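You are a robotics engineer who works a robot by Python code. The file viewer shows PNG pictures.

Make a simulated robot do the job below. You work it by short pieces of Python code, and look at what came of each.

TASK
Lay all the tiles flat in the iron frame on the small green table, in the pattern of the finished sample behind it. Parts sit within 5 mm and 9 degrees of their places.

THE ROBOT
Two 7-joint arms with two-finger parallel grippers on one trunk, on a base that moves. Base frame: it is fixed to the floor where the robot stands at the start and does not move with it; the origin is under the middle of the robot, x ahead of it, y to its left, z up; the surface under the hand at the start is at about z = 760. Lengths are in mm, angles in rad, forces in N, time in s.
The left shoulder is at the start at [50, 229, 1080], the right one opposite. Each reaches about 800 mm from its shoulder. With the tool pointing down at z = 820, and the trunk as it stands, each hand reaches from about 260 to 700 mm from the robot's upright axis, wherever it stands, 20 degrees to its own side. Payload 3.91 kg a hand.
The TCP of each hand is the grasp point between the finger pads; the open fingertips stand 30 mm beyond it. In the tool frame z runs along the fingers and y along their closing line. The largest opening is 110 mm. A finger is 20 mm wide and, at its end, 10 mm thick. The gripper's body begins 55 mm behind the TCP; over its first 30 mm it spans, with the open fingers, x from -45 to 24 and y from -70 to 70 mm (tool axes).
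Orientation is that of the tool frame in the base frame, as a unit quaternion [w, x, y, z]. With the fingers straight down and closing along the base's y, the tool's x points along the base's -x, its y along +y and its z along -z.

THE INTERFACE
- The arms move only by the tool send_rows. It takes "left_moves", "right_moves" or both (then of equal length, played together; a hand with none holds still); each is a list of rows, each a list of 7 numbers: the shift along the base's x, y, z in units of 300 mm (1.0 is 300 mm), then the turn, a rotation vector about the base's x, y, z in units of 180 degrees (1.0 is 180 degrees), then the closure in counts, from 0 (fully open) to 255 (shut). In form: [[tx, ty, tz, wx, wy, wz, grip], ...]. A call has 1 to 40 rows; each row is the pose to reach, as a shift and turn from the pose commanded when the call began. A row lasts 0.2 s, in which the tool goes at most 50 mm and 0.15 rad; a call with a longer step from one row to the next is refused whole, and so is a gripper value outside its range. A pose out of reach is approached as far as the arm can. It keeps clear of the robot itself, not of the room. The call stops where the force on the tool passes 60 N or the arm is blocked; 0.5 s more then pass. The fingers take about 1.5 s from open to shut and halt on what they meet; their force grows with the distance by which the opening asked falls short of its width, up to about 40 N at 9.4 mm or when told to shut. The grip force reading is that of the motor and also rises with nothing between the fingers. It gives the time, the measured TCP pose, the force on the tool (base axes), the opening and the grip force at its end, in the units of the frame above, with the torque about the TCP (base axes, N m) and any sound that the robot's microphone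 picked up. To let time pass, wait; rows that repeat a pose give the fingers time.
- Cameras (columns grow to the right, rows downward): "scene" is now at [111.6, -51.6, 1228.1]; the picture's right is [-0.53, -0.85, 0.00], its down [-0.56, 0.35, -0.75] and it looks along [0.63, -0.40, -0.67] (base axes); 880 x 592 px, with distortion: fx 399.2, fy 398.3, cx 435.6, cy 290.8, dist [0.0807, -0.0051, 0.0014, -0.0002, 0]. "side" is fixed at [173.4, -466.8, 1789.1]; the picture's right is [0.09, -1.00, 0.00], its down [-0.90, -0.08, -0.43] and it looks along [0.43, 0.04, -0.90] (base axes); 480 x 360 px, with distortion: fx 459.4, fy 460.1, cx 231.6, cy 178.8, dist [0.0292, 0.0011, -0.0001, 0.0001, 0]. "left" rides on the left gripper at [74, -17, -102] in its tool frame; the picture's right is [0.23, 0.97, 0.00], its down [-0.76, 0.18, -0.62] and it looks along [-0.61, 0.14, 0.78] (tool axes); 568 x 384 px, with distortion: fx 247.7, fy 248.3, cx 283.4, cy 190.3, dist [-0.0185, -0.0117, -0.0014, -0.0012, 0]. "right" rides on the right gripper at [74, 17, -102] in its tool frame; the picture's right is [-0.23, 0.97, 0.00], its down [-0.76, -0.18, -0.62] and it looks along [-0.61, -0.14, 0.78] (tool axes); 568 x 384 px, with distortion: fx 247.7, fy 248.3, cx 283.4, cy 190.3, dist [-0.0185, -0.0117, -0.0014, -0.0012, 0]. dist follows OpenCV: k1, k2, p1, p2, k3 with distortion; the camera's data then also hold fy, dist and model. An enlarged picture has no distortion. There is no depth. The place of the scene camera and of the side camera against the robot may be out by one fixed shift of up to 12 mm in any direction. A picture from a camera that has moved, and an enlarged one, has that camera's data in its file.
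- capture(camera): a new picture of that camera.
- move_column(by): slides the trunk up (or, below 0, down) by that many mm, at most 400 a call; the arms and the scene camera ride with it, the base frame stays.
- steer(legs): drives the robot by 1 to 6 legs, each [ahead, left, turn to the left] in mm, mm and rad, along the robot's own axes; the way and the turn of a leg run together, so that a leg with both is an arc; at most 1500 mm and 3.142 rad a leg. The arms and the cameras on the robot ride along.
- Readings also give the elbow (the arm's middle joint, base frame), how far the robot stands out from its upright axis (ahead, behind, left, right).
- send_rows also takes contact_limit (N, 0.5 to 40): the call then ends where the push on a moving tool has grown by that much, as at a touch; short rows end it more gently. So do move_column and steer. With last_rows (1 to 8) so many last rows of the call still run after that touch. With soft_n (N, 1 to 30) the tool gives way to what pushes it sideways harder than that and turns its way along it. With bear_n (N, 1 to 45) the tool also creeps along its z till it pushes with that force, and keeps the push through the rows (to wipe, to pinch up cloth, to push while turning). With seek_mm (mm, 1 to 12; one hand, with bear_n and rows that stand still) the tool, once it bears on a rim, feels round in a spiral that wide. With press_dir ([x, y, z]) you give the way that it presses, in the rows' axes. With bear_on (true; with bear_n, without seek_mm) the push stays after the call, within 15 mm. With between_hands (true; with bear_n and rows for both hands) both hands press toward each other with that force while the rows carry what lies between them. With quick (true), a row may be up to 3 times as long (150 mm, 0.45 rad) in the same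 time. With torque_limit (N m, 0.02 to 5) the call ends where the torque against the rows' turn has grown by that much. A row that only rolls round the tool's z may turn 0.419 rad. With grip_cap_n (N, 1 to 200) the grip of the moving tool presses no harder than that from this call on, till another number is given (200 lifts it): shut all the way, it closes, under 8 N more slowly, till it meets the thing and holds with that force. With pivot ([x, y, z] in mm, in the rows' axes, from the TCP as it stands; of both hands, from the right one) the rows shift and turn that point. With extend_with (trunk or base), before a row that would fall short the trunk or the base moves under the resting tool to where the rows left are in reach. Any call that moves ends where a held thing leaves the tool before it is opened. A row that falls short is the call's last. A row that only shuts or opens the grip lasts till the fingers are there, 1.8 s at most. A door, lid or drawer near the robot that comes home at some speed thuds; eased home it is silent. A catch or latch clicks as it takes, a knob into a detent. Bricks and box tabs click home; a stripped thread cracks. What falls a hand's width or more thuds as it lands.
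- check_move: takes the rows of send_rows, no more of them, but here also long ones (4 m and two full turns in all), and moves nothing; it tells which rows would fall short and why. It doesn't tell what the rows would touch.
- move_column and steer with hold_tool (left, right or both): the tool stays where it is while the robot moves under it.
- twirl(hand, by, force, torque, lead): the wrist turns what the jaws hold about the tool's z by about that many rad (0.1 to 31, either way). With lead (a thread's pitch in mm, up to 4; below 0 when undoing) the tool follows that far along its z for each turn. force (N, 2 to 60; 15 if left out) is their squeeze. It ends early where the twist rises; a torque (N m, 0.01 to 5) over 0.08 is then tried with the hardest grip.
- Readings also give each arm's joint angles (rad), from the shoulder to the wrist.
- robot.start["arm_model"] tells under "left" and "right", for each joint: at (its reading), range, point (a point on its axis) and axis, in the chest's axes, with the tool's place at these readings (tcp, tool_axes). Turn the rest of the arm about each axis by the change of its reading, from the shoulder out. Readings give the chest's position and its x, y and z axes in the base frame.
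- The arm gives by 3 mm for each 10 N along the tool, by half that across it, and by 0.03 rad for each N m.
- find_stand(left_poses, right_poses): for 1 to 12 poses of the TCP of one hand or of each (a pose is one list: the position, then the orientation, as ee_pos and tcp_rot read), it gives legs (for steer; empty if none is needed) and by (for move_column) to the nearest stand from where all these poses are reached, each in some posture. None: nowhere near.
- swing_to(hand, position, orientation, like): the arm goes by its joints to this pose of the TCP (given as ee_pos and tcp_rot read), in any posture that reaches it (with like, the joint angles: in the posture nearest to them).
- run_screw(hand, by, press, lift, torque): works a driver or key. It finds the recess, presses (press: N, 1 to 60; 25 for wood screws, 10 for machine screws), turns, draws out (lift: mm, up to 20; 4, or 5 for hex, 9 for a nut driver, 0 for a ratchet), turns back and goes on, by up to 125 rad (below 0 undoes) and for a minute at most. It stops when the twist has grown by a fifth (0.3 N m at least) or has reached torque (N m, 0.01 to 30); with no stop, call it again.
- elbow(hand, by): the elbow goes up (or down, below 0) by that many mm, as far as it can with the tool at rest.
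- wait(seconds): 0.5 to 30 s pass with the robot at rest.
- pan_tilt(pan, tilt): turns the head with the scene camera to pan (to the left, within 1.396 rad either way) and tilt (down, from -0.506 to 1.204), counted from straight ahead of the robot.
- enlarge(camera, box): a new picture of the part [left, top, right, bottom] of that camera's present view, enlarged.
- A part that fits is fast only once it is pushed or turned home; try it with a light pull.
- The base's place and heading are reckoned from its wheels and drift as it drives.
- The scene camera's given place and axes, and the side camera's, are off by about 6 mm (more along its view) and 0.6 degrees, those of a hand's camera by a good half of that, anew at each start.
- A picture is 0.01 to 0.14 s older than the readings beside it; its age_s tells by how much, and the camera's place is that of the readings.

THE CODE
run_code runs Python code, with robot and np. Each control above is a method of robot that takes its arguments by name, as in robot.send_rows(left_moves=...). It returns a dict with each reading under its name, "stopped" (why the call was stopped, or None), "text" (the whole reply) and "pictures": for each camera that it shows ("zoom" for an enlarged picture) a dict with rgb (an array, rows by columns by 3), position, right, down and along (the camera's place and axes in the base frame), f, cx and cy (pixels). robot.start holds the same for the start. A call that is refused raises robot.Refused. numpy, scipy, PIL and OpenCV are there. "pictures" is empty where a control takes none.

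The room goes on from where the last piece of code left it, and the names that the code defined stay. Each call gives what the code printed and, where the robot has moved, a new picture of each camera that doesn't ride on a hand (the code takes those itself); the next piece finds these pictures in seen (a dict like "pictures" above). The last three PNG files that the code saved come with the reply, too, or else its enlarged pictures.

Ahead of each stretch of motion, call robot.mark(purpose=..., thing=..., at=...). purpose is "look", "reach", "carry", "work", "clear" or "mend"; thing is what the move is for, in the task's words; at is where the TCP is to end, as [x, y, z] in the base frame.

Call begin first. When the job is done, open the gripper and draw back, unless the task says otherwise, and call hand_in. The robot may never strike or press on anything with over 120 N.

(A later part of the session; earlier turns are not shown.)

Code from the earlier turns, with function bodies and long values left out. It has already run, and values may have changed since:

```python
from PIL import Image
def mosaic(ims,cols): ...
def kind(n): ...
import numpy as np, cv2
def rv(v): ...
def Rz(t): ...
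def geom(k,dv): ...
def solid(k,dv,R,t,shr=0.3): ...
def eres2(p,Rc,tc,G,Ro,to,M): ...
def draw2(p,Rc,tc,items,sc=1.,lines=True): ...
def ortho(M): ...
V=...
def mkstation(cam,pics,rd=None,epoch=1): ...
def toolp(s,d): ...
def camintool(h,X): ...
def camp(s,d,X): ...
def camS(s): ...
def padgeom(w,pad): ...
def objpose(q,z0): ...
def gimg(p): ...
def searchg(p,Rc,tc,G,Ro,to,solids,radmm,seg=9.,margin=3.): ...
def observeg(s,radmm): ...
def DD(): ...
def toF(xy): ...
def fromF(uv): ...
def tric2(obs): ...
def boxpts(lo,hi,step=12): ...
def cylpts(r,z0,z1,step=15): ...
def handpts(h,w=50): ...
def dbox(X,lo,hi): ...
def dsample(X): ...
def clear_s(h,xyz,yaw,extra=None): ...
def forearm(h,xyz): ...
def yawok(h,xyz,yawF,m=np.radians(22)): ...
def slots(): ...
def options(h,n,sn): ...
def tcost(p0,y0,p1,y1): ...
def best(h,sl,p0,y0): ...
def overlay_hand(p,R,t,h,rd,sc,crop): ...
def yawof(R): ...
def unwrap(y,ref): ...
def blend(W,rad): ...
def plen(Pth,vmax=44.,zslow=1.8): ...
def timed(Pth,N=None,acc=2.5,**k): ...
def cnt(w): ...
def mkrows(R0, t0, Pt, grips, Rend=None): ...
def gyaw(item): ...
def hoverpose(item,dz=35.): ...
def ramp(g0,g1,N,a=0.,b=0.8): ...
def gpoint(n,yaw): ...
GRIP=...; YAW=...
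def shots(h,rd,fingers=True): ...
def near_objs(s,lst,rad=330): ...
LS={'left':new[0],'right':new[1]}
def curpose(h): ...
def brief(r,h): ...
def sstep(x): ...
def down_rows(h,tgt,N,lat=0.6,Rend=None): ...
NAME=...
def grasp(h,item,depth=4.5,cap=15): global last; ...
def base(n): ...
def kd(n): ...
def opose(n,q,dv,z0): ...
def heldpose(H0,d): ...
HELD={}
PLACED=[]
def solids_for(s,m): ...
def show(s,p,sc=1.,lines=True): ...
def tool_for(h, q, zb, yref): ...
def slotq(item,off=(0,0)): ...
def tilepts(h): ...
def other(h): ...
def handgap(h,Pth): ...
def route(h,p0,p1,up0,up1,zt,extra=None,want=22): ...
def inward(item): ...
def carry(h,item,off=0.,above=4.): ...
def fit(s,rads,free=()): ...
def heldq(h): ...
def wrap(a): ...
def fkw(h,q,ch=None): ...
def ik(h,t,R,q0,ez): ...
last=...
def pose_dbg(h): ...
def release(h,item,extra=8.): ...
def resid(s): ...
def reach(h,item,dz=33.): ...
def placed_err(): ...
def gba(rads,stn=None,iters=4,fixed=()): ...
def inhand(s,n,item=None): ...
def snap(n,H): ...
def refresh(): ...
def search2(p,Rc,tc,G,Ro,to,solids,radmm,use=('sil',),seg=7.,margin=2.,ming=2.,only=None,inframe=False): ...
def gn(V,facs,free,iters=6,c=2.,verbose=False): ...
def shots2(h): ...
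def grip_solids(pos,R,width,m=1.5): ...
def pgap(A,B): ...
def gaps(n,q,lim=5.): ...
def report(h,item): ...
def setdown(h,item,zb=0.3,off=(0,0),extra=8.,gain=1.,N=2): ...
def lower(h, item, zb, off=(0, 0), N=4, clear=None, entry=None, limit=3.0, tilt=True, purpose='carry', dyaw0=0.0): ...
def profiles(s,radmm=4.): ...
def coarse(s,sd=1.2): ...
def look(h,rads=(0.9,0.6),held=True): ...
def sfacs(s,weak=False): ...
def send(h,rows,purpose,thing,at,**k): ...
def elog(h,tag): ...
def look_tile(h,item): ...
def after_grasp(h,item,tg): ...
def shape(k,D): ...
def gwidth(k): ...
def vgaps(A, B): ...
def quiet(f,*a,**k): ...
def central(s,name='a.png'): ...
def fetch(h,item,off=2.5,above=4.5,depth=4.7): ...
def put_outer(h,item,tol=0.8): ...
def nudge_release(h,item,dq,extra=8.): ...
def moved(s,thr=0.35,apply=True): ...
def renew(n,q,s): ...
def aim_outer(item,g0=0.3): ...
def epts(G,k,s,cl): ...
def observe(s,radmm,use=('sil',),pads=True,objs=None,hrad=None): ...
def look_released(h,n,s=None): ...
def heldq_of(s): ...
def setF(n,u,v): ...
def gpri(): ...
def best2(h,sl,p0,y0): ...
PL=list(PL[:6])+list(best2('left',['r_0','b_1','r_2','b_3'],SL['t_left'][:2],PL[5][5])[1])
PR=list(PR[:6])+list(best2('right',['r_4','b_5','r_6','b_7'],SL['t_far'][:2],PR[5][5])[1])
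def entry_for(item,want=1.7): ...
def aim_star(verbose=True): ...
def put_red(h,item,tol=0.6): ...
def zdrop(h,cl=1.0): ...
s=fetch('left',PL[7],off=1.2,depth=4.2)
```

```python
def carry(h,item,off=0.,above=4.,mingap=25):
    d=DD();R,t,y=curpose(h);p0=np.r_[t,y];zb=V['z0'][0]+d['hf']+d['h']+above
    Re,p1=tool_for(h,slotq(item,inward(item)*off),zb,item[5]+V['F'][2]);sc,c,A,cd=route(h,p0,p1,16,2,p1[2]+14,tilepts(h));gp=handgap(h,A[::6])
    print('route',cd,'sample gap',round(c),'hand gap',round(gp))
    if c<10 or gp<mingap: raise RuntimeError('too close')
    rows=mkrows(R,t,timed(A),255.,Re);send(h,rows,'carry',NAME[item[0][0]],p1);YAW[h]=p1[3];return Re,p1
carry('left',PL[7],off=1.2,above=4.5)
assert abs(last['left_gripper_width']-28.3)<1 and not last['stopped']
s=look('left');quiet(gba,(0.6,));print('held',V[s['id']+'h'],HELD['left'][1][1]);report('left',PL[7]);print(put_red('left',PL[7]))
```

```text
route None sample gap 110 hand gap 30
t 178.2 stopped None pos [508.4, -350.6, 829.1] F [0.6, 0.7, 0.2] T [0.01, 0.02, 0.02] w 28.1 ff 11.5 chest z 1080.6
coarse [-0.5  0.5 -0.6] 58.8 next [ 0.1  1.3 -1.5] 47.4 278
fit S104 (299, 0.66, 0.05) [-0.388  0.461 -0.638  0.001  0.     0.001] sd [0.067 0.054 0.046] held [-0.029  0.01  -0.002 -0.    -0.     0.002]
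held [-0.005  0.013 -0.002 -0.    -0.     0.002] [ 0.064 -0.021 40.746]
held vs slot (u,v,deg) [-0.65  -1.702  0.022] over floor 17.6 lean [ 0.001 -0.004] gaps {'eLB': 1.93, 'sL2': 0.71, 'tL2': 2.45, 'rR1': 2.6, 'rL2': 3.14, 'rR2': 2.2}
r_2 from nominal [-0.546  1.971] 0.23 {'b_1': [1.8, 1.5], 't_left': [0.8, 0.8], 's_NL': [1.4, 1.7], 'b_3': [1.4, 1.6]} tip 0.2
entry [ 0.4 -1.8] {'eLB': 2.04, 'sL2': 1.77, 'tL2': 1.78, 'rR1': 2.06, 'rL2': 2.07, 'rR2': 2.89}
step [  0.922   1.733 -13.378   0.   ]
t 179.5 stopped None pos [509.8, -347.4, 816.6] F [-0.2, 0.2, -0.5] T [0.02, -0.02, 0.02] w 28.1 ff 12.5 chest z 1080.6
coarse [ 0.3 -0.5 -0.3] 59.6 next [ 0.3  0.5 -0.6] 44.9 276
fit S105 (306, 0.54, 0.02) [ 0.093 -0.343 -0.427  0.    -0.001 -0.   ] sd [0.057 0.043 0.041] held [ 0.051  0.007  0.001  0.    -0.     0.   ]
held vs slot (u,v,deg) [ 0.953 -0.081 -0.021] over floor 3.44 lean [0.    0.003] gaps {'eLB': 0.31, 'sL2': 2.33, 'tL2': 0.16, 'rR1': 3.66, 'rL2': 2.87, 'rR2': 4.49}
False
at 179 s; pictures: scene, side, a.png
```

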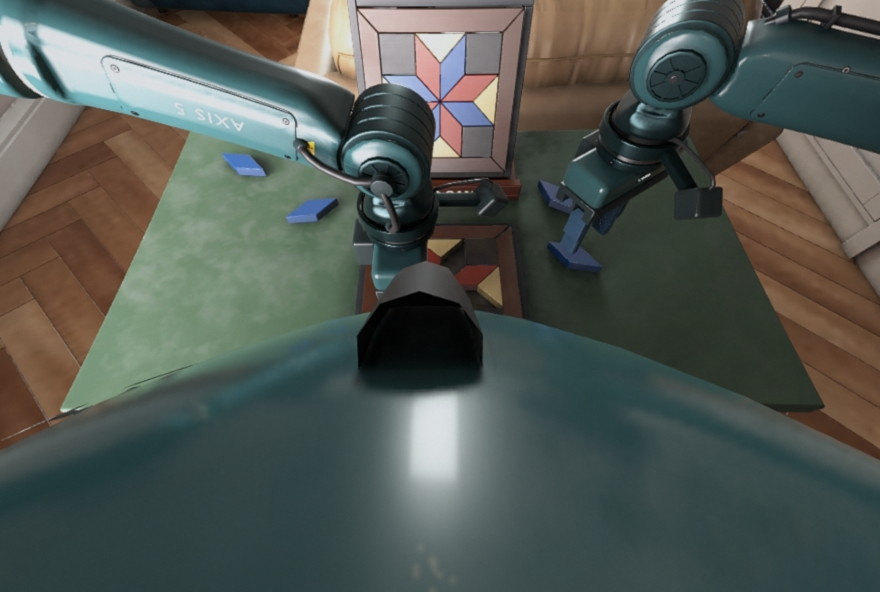

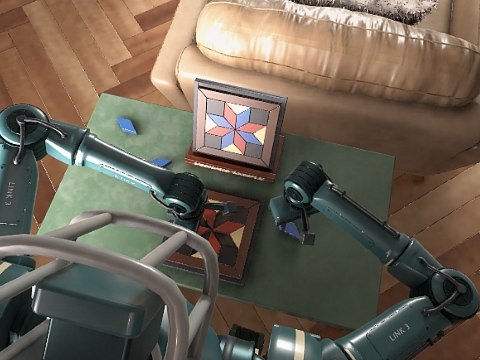

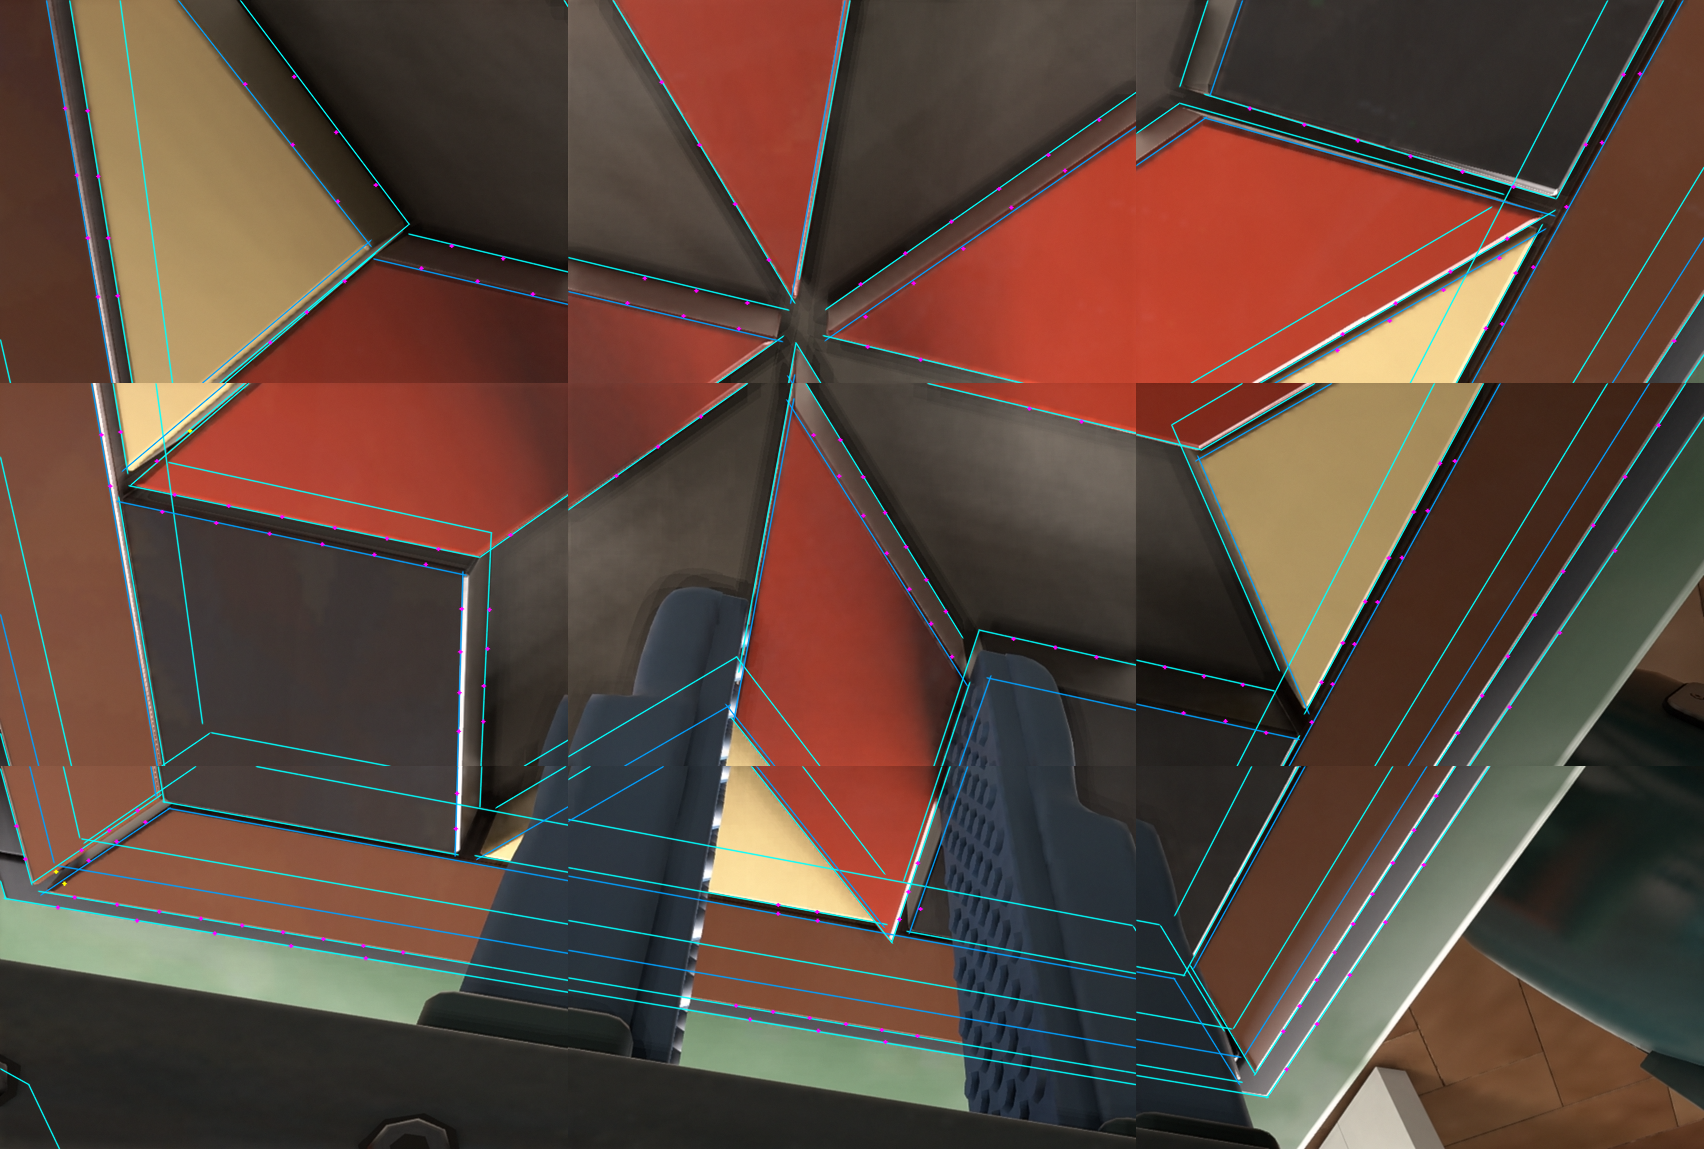

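```python
n=nudge_release('left',PL[7],[-0.9,0.05,0.6,0]);s=look_released('left',n);quiet(gba,(0.6,));aim_star();print(gaps(n,V[n]));central(s)
```

```text
t 180.4 stopped None pos [509.0, -347.7, 816.4] F [0.0, 0.4, -0.3] T [0.0, 0.0, -0.03] w 37.2 ff 0.1 chest z 1080.6
released PrL1 (321, 0.75, 0.0) pts 21 shift [ 0.111 -0.866] -0.27 gaps {'eLB': 1.07, 'sL2': 1.89, 'tL2': 1.01, 'rR1': 2.47, 'rL2': 2.8, 'rR2': 3.31}
b_1 from nominal [0.659 0.557] -0.18 {'t_left': [1.2, 0.9], 's_FL': [1.8, 1.5], 'r_0': [1.4, 0.8], 'r_2': [1.5, 1.5]} tip 1.6
b_3 from nominal [-0.445  0.483] -0.43 {'t_near': [1.5, 1.2], 's_NL': [1.8, 1.6], 'r_2': [1.3, 1.2], 'r_4': [2.0, 1.3]} tip 1.5
b_5 from nominal [ 0.145 -0.305] 0.29 {'t_right': [1.7, 2.0], 's_NR': [1.5, 1.6], 'r_4': [1.7, 1.5], 'r_6': [1.4, 1.6]} tip 1.8
b_7 from nominal [ 0.034 -0.845] -0.16 {'t_far': [1.5, 1.2], 's_FR': [1.8, 1.6], 'r_6': [1.4, 1.2], 'r_0': [2.0, 1.5]} tip 2.1
{'eLB': 1.26, 'sL2': 2.03, 'tL2': 1.02, 'rR1': 2.27, 'rL2': 2.61, 'rR2': 3.04}
at 180 s; pictures: scene, side, a.png
```

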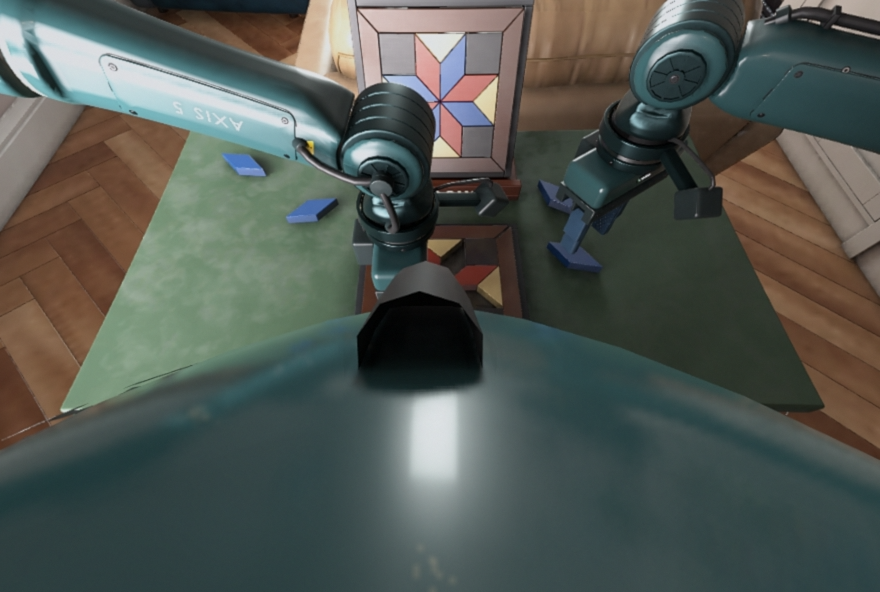

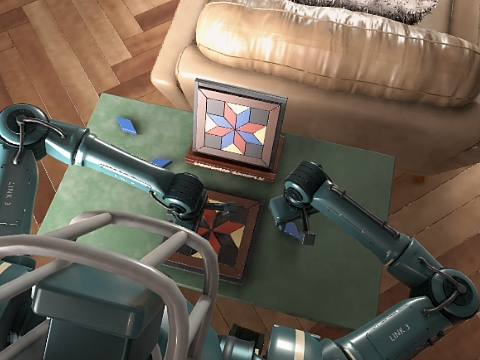

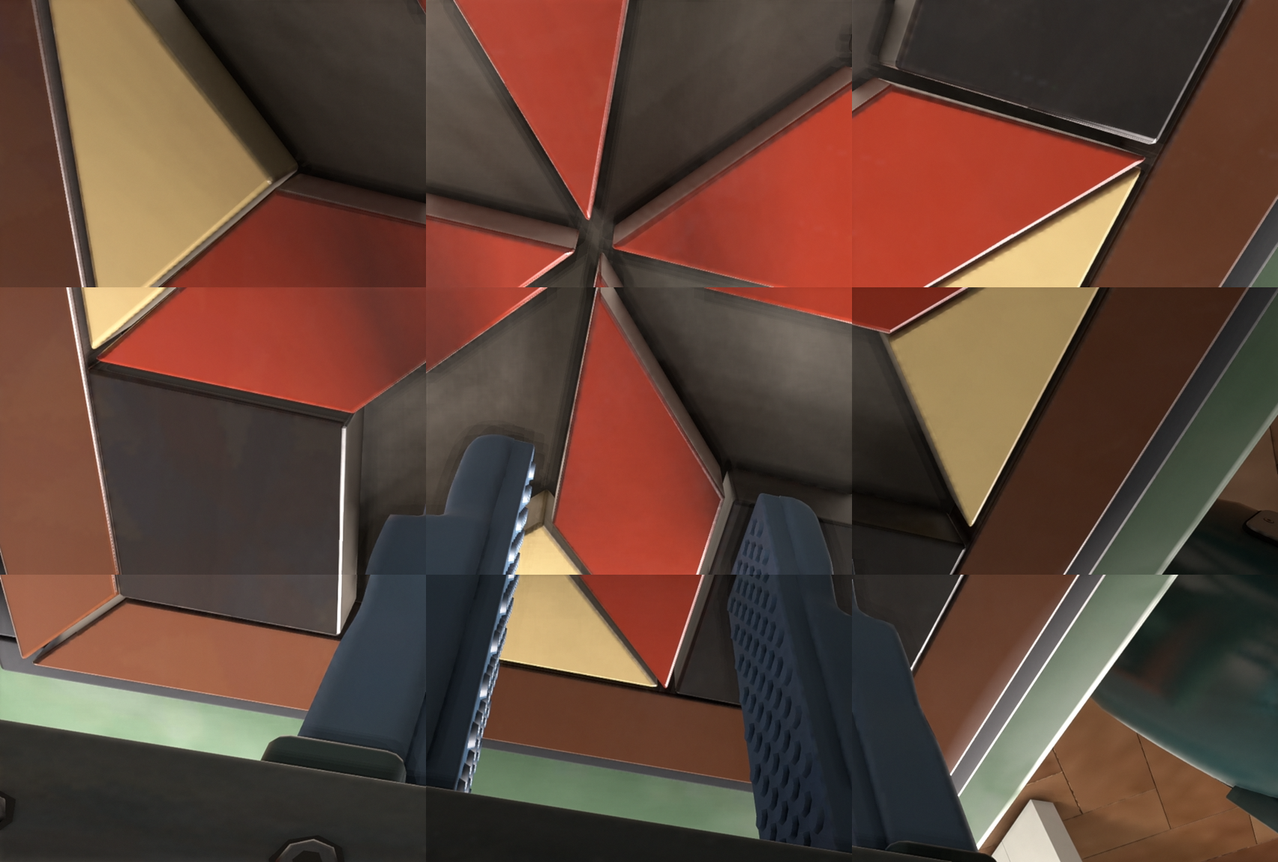

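```python
def put_blue(h,item,aim=True):
    if aim: aim_star(item[1])
    lower(h,item,zdrop(h),N=4);stp=last['stopped']
    s=look(h);elog(h,'in');e,z=report(h,item)
    if stp or z>8.5: Image.fromarray(mosaic([show(s,p) for p in s['pics'][:9]],3)).save('a.png');return False
    n,q0=release(h,item);s=look_released(h,n);central(s);return True
reach('left',PL[8]);look_tile('left',PL[8])
s=fetch('right',PR[8],off=0,depth=4.4,above=4.0);print(put_blue('right',PR[8]))
```

```text
route None sample gap 33 hand gap 31
Traceback (most recent call last):
  File "code80", line 8, in <module>
    reach('left',PL[8]);look_tile('left',PL[8])
    ~~~~~^^^^^^^^^^^^^^
  File "code43", line 5, in reach
    if c<10 or gp<35: raise RuntimeError('too close')
                      ^^^^^^^^^^^^^^^^^^^^^^^^^^^^^^^
RuntimeError: too close
at 180 s; pictures: none, as the robot has not moved
```

```python
def reach(h,item,dz=33.):
    R,t,y=curpose(h);p0=np.r_[t,y];p1=hoverpose(item,dz);sc,c,A,cd=route(h,p0,p1,10,2,max(p1[2]+2,p0[2]+22));gp=handgap(h,A[::6])
    print('route',cd,'sample gap',round(c),'hand gap',round(gp))
    if c<10 or gp<25: raise RuntimeError('too close')
    Pt=timed(A);g=cnt(gwidth(kind(item[0]))+12)
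    if abs(g-GRIP[h])<9: g=GRIP[h] if GRIP[h]<=cnt(gwidth(kind(item[0]))+9) else GRIP[h]-9
    gr=np.full(len(Pt),GRIP[h]);gr[np.argmax(Pt[:,2]>p0[2]+14):]=g;rows=mkrows(R,t,Pt,gr)
    send(h,rows,'reach',NAME[item[0][0]],p1);GRIP[h]=g;YAW[h]=p1[3];return p1
reach('left',PL[8]);look_tile('left',PL[8])
s=fetch('right',PR[8],off=0,depth=4.4,above=4.0);print(put_blue('right',PR[8]))
```

```text
route None sample gap 33 hand gap 31
t 183.1 stopped None pos [790.3, -135.6, 836.9] F [-0.2, 0.9, -0.5] T [0.02, 0.0, 0.01] w 41.0 ff 0.1 chest z 1082.4
coarse [0.3 0.5 0. ] 7.0 next [-0.3 -0.3  0.6] 6.0 23
fit S107 (19, 0.18, 0.0) [ 0.365  0.571  0.109  0.    -0.    -0.   ] sd [0.182 0.155 0.29 ] held None
tile bL1 (19, 0.16, 0.0) pts 17 shift [-0.034 -0.011 -0.   ]
target [ 542.188 -569.892  798.925    0.424]
t 186.1 stopped None pos [542.5, -570.7, 799.4] F [0.5, 0.1, 0.7] T [0.01, -0.02, 0.03] w 28.0 ff 11.7 chest z 1082.4
fit S109 (71, 0.29, 0.0) [-0.242  0.32   0.106  0.     0.    -0.   ] sd [0.178 0.241 0.274] held None
in hand (94, 0.28, 0.0) t [ 0.253 -0.169 39.942] depth 3.99 moved [ 0.178 -0.423 -0.001] tilt [ 0.003 -0.003]
grasp error [ 0.18  -0.126  0.405 -0.001]
route None sample gap 85 hand gap 262
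t 188.1 stopped None pos [498.8, -419.7, 827.9] F [1.1, 0.0, -0.2] T [0.0, 0.03, 0.0] w 28.0 ff 12.1 chest z 1079.1
coarse [-0.1 -0.7  0. ] 77.4 next [-0.9 -1.3  0.6] 61.7 335
fit S110 (230, 0.71, 0.0) [-0.26  -0.6    0.06  -0.001  0.    -0.001] sd [0.053 0.052 0.059] held [-0.192 -0.001 -0.004 -0.     0.     0.   ]
held [-0.185 -0.003 -0.004 -0.     0.     0.   ]
held vs slot (u,v,deg) [ 0.267  0.813 -0.19 ] over floor 17.65 lean [-0.002 -0.003] gaps {'eRD': 2.63, 'sR1': 1.76, 'tR1': 2.2, 'rR1': 1.16, 'rL2': 1.83, 'rR2': 1.16, 'rL1': 2.27}
b_5 from nominal [ 0.139 -0.314] 0.27 {'t_right': [1.7, 2.0], 's_NR': [1.5, 1.6], 'r_4': [1.7, 1.6], 'r_6': [1.4, 1.6]} tip 1.8
step [ -0.312  -0.65  -12.666   0.003]
t 189.3 stopped None pos [497.8, -421.0, 815.1] F [-0.6, -0.8, -0.6] T [0.01, 0.02, -0.03] w 28.0 ff 11.4 chest z 1079.1
coarse [-0.7  0.5 -0.3] 66.8 next [ 0.3  0.3 -0.9] 54.6 294
fit S111 (228, 0.74, 0.0) [-0.582  0.465 -0.316  0.     0.001  0.   ] sd [0.046 0.046 0.053] held [-0.109 -0.003 -0.002 -0.     0.    -0.   ]
held vs slot (u,v,deg) [-0.532  0.063  0.169] over floor 4.22 lean [0.    0.004] gaps {'eRD': 1.78, 'sR1': 0.93, 'tR1': 2.02, 'rR1': 1.93, 'rL2': 2.86, 'rR2': 1.16, 'rL1': 2.01}
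t 189.9 stopped None pos [497.7, -420.9, 815.1] F [-0.5, -0.3, 0.1] T [-0.01, 0.0, 0.0] w 37.3 ff 0.2 chest z 1079.1
released PbR2 (248, 0.85, 0.01) pts 17 shift [-0.284  0.121] 0.1 gaps {'eRD': 1.88, 'sR1': 0.64, 'tR1': 2.24, 'rR1': 2.2, 'rL2': 3.2, 'rR2': 0.85, 'rL1': 2.08}
True
at 190 s; pictures: scene, side, a.png
```

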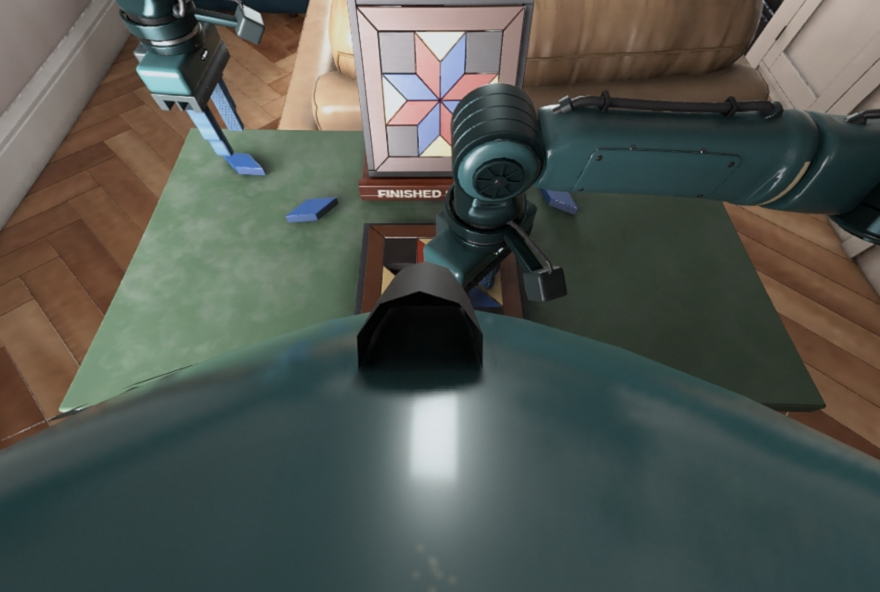

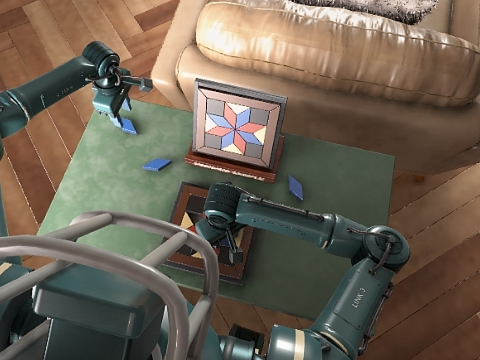

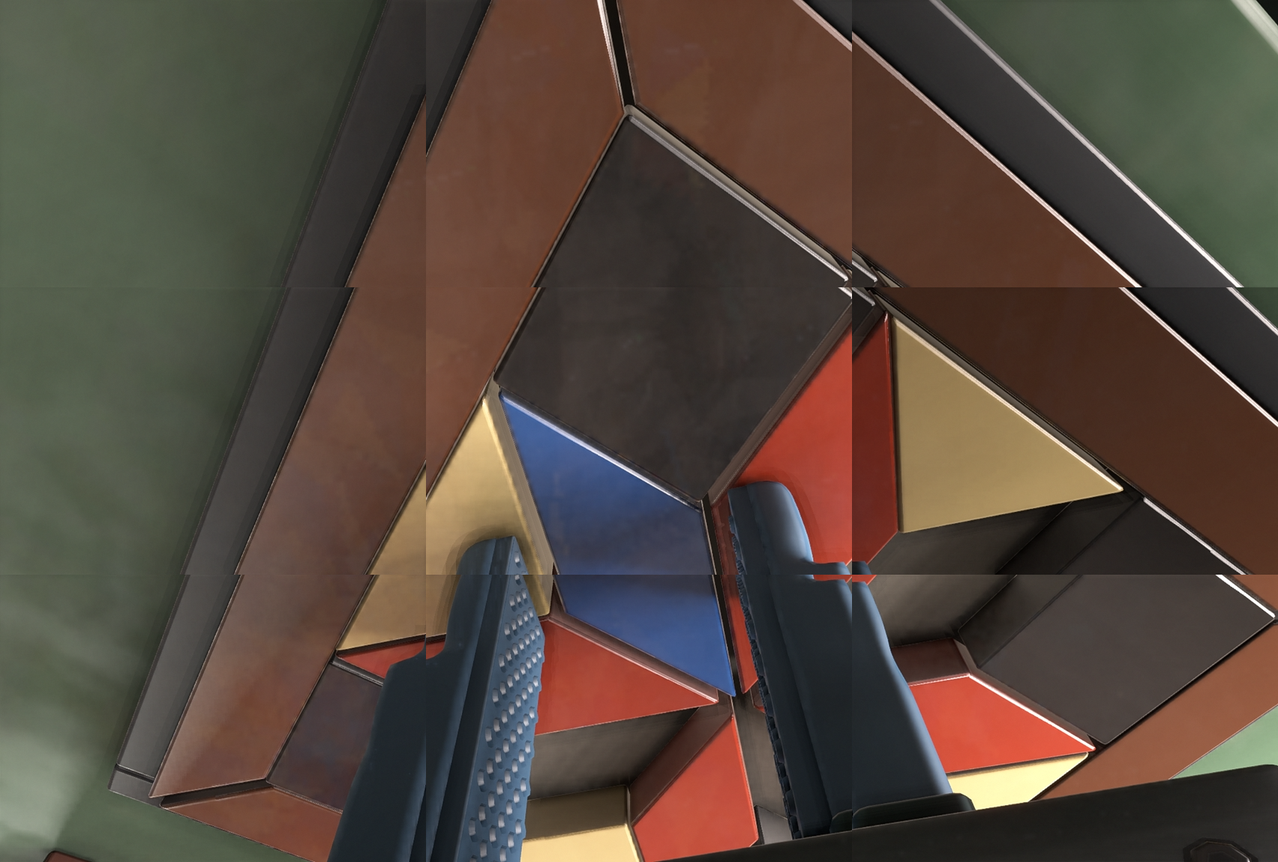

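```python
p1=reach('right',PR[9]);print(p1,last['stopped'])
s=look_tile('right',PR[9])
Image.fromarray(mosaic([show(s,p) for p in s['pics'][:4]],2)).save('a.png')
```

```text
route None sample gap 32 hand gap 260
t 192.1 stopped None pos [649.2, -582.4, 837.1] F [-0.5, 1.3, 0.2] T [0.02, -0.03, 0.0] w 41.2 ff 0.1 chest z 1079.3
[ 647.086 -581.512  836.335    0.883] None
coarse [-0.3 -0.3  0. ] 37.7 next [-0.1 -1.3  0.9] 31.5 174
fit S113 (139, 0.53, 0.01) [-0.309 -0.333 -0.101  0.    -0.    -0.001] sd [0.128 0.085 0.161] held None
tile bR1 (140, 0.58, 0.02) pts 27 shift [-0.005  0.075 -0.   ]
at 192 s; pictures: scene, side, a.png
```

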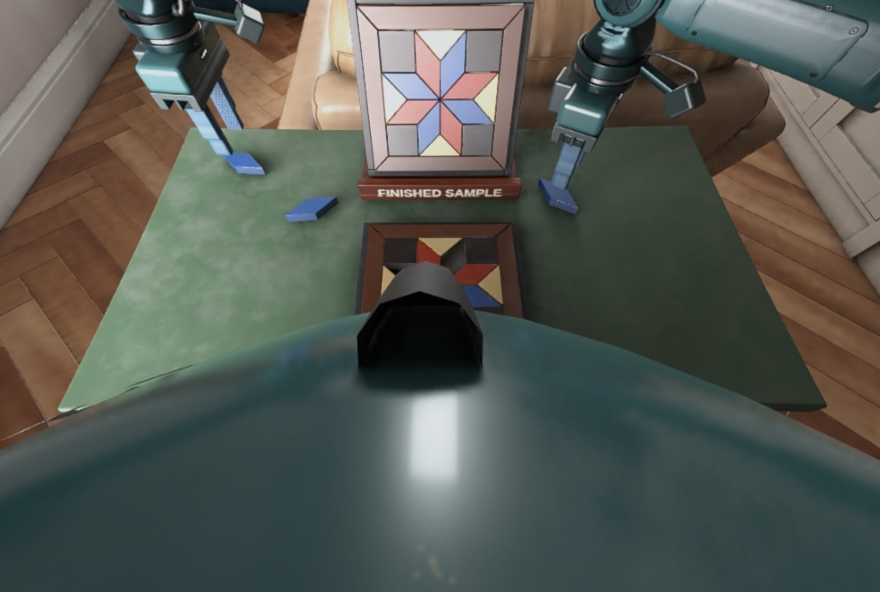

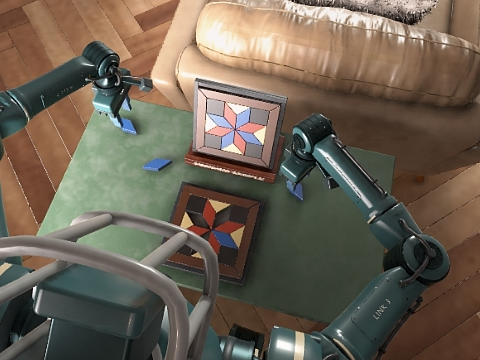

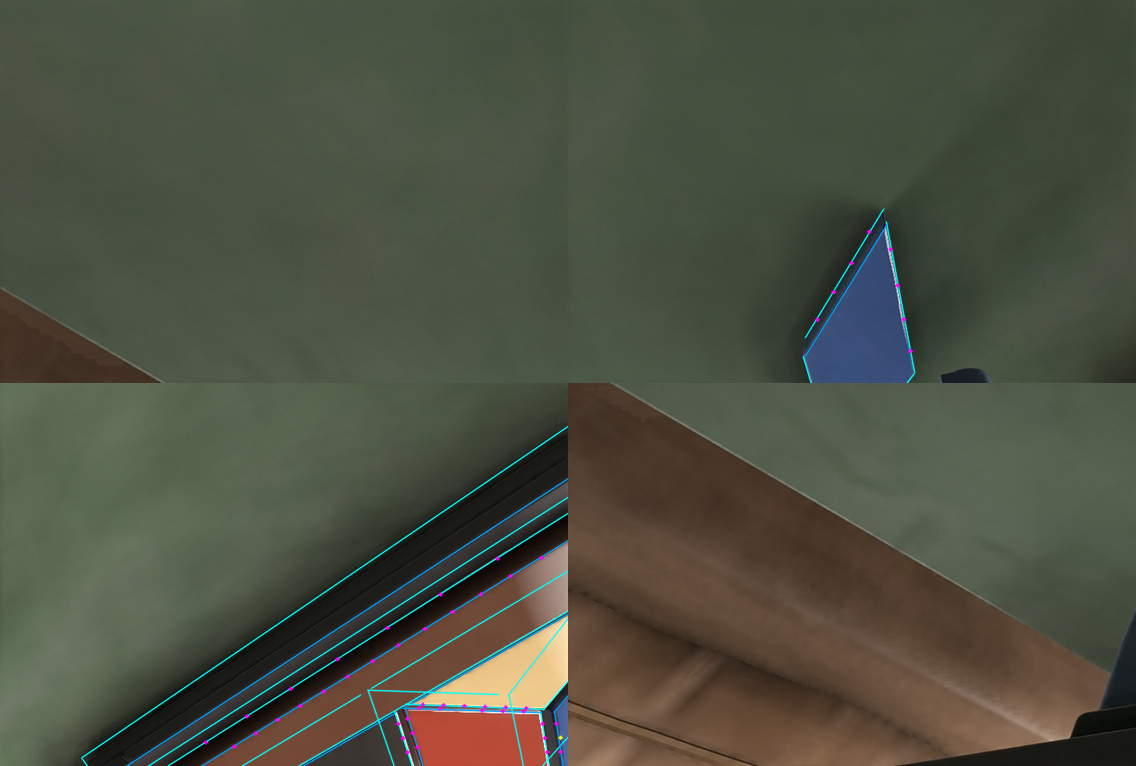

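```python
s=fetch('left',PL[8],off=0,depth=4.4,above=6)
aim_star()
central(s)
```

```text
target [ 790.098 -134.755  798.935    1.341]
t 195.1 stopped None pos [790.3, -134.2, 798.9] F [-0.2, -0.1, -0.2] T [-0.04, -0.01, -0.04] w 28.1 ff 12.5 chest z 1079.3
fit S115 (2, 0.23, 0.0) [-0.186  0.383  0.133 -0.     0.    -0.   ] sd [0.488 0.302 0.497] held None
in hand (24, 1.74, 0.04) t [ 0.642  0.12  39.601] depth 4.33 moved [-0.344  0.121  0.009] tilt [-0.006 -0.001]
grasp error [0.138 0.641 0.072 0.001]
route None sample gap 32 hand gap 65
t 198.0 stopped None pos [540.7, -352.5, 829.8] F [-1.4, -0.4, -0.2] T [-0.03, -0.01, -0.02] w 28.1 ff 11.6 chest z 1077.3
coarse [-1.1 -0.5  0.3] 62.6 next [-0.7  0.5 -0.3] 53.4 299
fit S116 (334, 0.99, 0.03) [-1.024 -0.334  0.065  0.    -0.     0.   ] sd [0.058 0.051 0.046] held [-0.161  0.033 -0.004  0.    -0.    -0.002]
held [-0.095  0.01  -0.001  0.    -0.    -0.002]
held vs slot (u,v,deg) [-0.077  0.857 -0.376] over floor 20.41 lean [-0.001  0.   ] gaps {'eLB': 1.07, 'sL1': 1.5, 'tL2': 0.26, 'rR1': 4.52, 'rL2': 1.48, 'rR2': 3.02, 'rL1': 1.39, 'bR2': 1.73}
b_1 from nominal [0.509 0.465] -0.25 {'t_left': [1.3, 0.9], 's_FL': [1.9, 1.6], 'r_0': [1.5, 0.9], 'r_2': [1.5, 1.7]} tip 1.8
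b_3 from nominal [-0.532  0.528] -0.52 {'t_near': [1.6, 1.3], 's_NL': [1.8, 1.6], 'r_2': [1.3, 1.3], 'r_4': [2.0, 1.3]} tip 1.5
b_7 from nominal [ 0.043 -0.809] -0.16 {'t_far': [1.5, 1.3], 's_FR': [1.8, 1.6], 'r_6': [1.4, 1.3], 'r_0': [2.0, 1.5]} tip 2.1
at 198 s; pictures: scene, side, a.png
```

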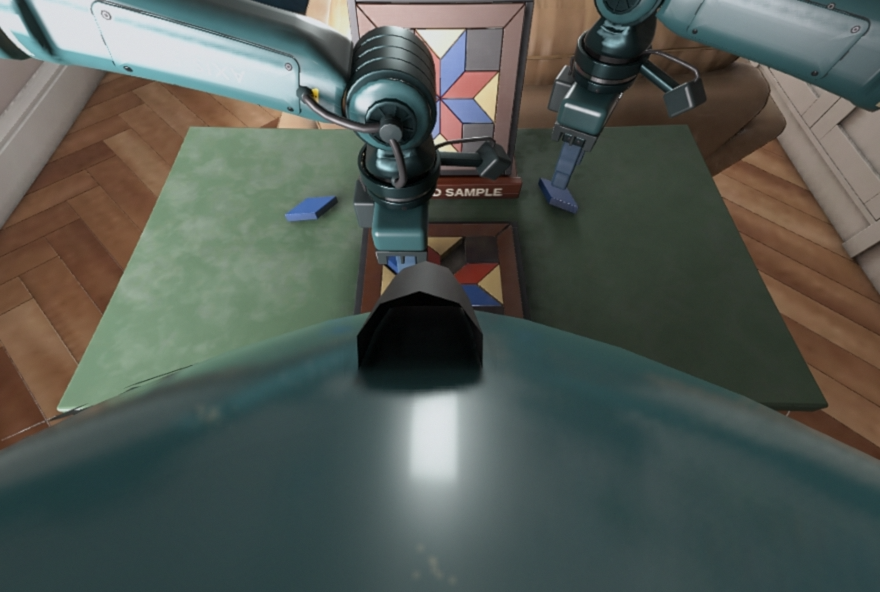

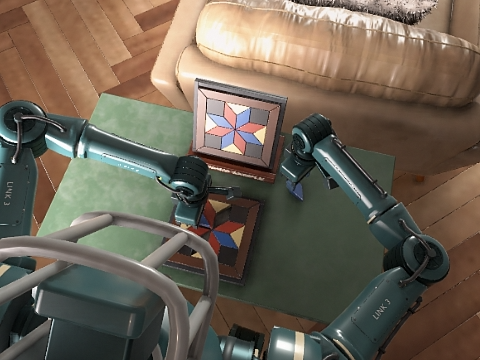

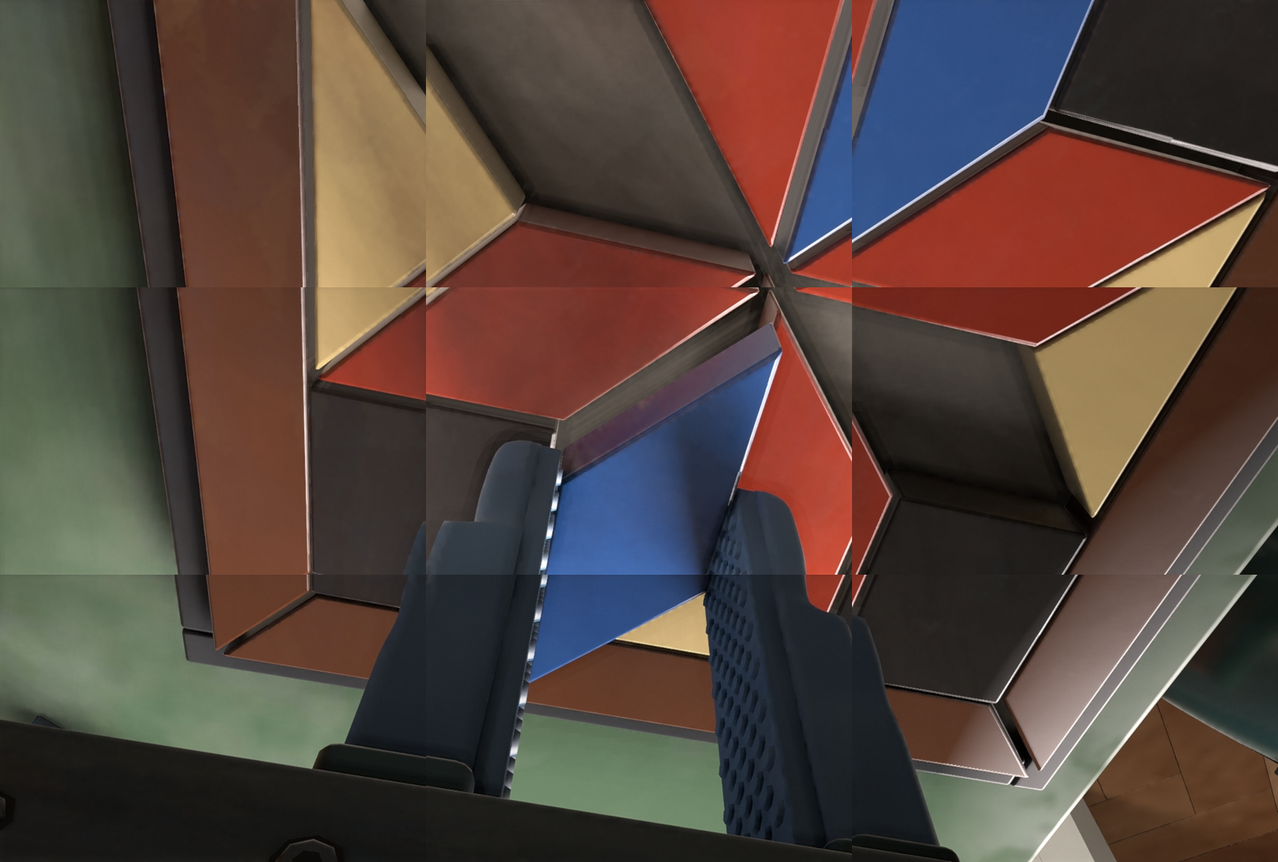

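```python
lower('left',PL[8],DD()['h']+1.2,N=2);print(last['stopped'])
s=look('left');elog('left','mid');e,z=report('left',PL[8]);central(s)
```

```text
step [-0.024 -0.84  -5.296  0.007]
t 198.8 stopped None pos [539.9, -354.8, 825.6] F [-1.2, -0.4, -0.4] T [0.0, 0.0, 0.0] w 28.1 ff 11.9 chest z 1077.3
None
coarse [-0.9  0.1  0. ] 61.1 next [-0.9  1.1 -0.3] 51.6 286
fit S117 (344, 0.76, 0.02) [-1.111  0.105 -0.071  0.001 -0.001 -0.001] sd [0.054 0.047 0.044] held [-0.064  0.008  0.001  0.    -0.    -0.002]
held vs slot (u,v,deg) [-0.259 -0.56   0.117] over floor 14.75 lean [-0.003 -0.   ] gaps {'eLB': 2.32, 'sL1': 1.97, 'tL2': 1.17, 'rR1': 3.33, 'rL2': 0.68, 'rR2': 2.97, 'rL1': 1.28, 'bR2': 1.86}
at 199 s; pictures: scene, side, a.png
```

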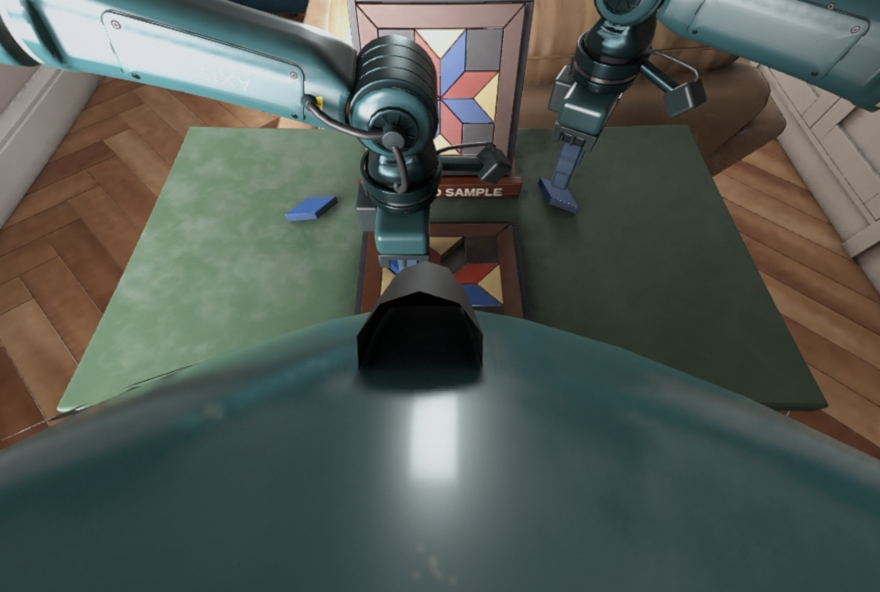

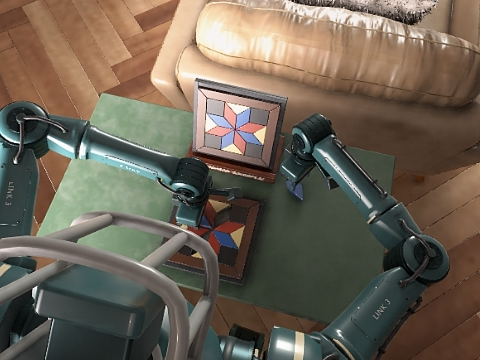

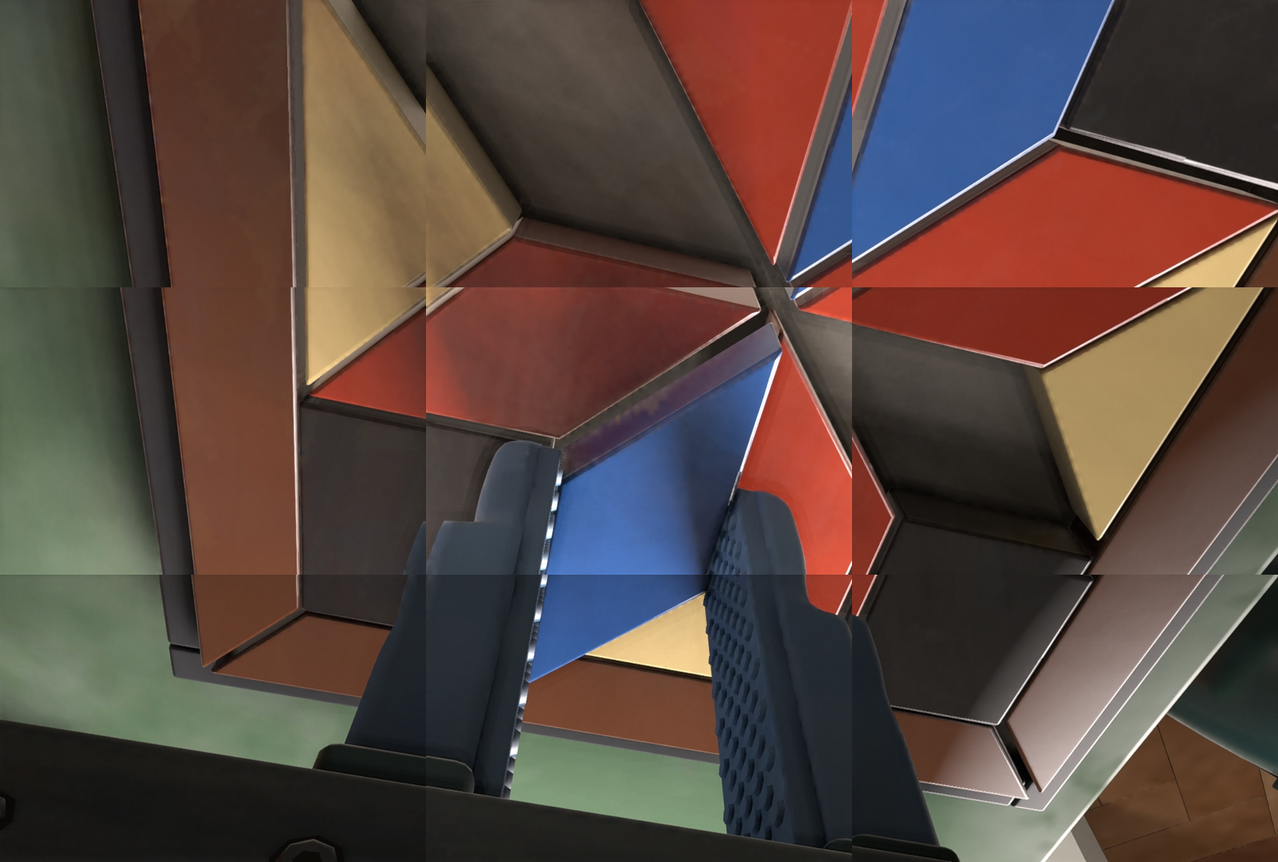

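```python
print(put_blue('left',PL[8],aim=False))
```

```text
step [ 0.462  0.492 -9.141 -0.002]
t 200.0 stopped None pos [539.5, -354.4, 815.8] F [-0.2, 0.2, 0.3] T [0.02, 0.0, 0.02] w 28.1 ff 12.1 chest z 1077.3
coarse [-0.1 -0.1  0. ] 61.4 next [ 0.1  0.9 -0.3] 53.2 287
fit S118 (339, 0.71, 0.01) [-0.024  0.014 -0.001  0.001 -0.    -0.001] sd [0.049 0.045 0.041] held [ 0.085 -0.015  0.002  0.    -0.    -0.002]
held vs slot (u,v,deg) [ 0.466 -0.326  0.154] over floor 6.13 lean [-0.003 -0.   ] gaps {'eLB': 2.07, 'sL1': 1.27, 'tL2': 1.52, 'rR1': 3.16, 'rL2': 0.33, 'rR2': 3.72, 'rL1': 2.0, 'bR2': 2.61}
t 200.6 stopped None pos [539.5, -354.5, 815.8] F [-0.1, -0.3, -0.2] T [-0.07, 0.02, 0.02] w 37.4 ff 0.0 chest z 1077.3
released PbL1 (357, 0.75, 0.02) pts 16 shift [0.308 0.151] -0.35 gaps {'eLB': 2.01, 'sL1': 0.75, 'tL2': 1.59, 'rR1': 3.39, 'rL2': 0.18, 'rR2': 3.8, 'rL1': 2.34, 'bR2': 2.7}
True
at 201 s; pictures: scene, side, a.png
```

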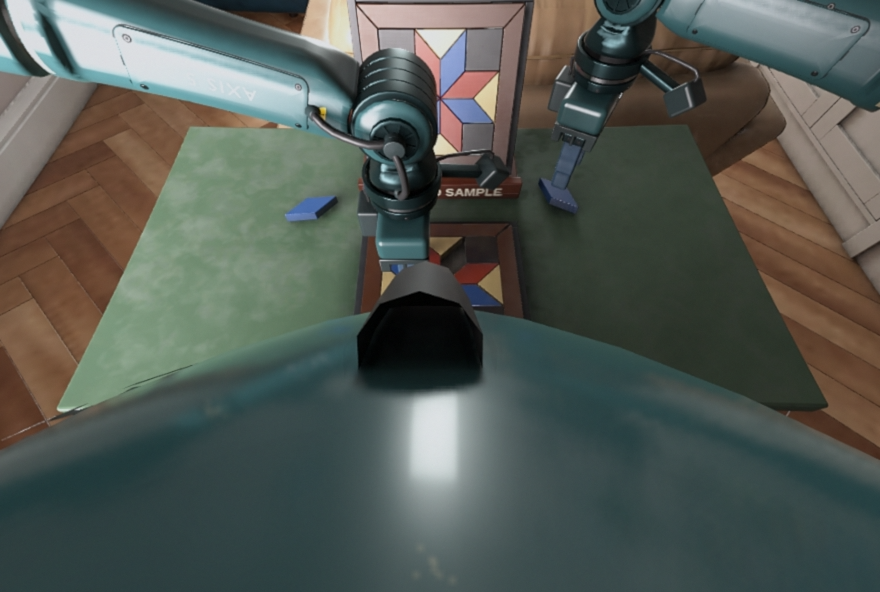

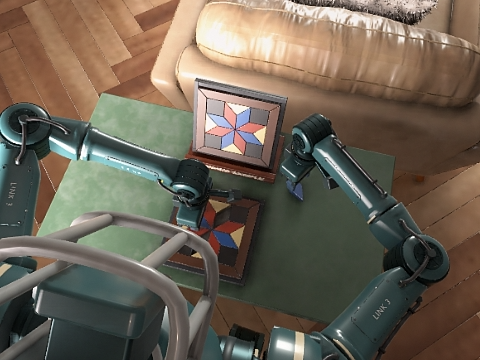

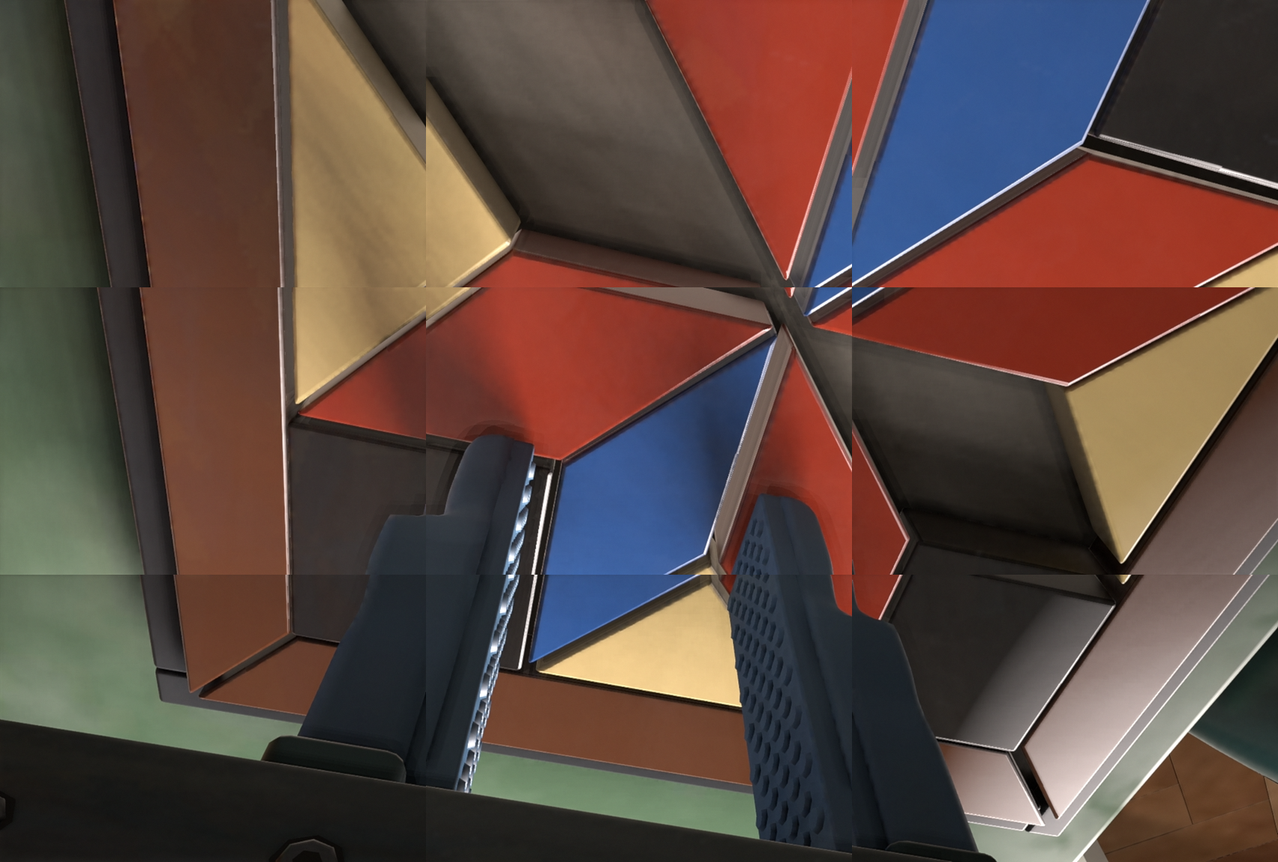

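```python
p1=reach('left',PL[9]);print(p1,last['stopped'])
s=look_tile('left',PL[9])
Image.fromarray(mosaic([show(s,p) for p in s['pics'][:4]],2)).save('a.png')
```

```text
route None sample gap 27 hand gap 62
t 202.8 stopped None pos [683.7, -233.5, 836.3] F [0.3, 1.2, -0.7] T [0.0, -0.02, 0.01] w 41.2 ff 0.2 chest z 1080.6
[ 682.98  -232.959  836.357    1.506] None
coarse [0.7 0.3 0.3] 15.5 next [ 0.9 -0.7  0. ] 12.9 95
fit S120 (64, 1.23, 0.02) [ 0.733  0.016  0.377  0.    -0.001 -0.001] sd [0.1   0.113 0.169] held None
tile bL2 (71, 1.02, 0.03) pts 21 shift [-0.078 -0.218 -0.002]
at 203 s; pictures: scene, side, a.png
```

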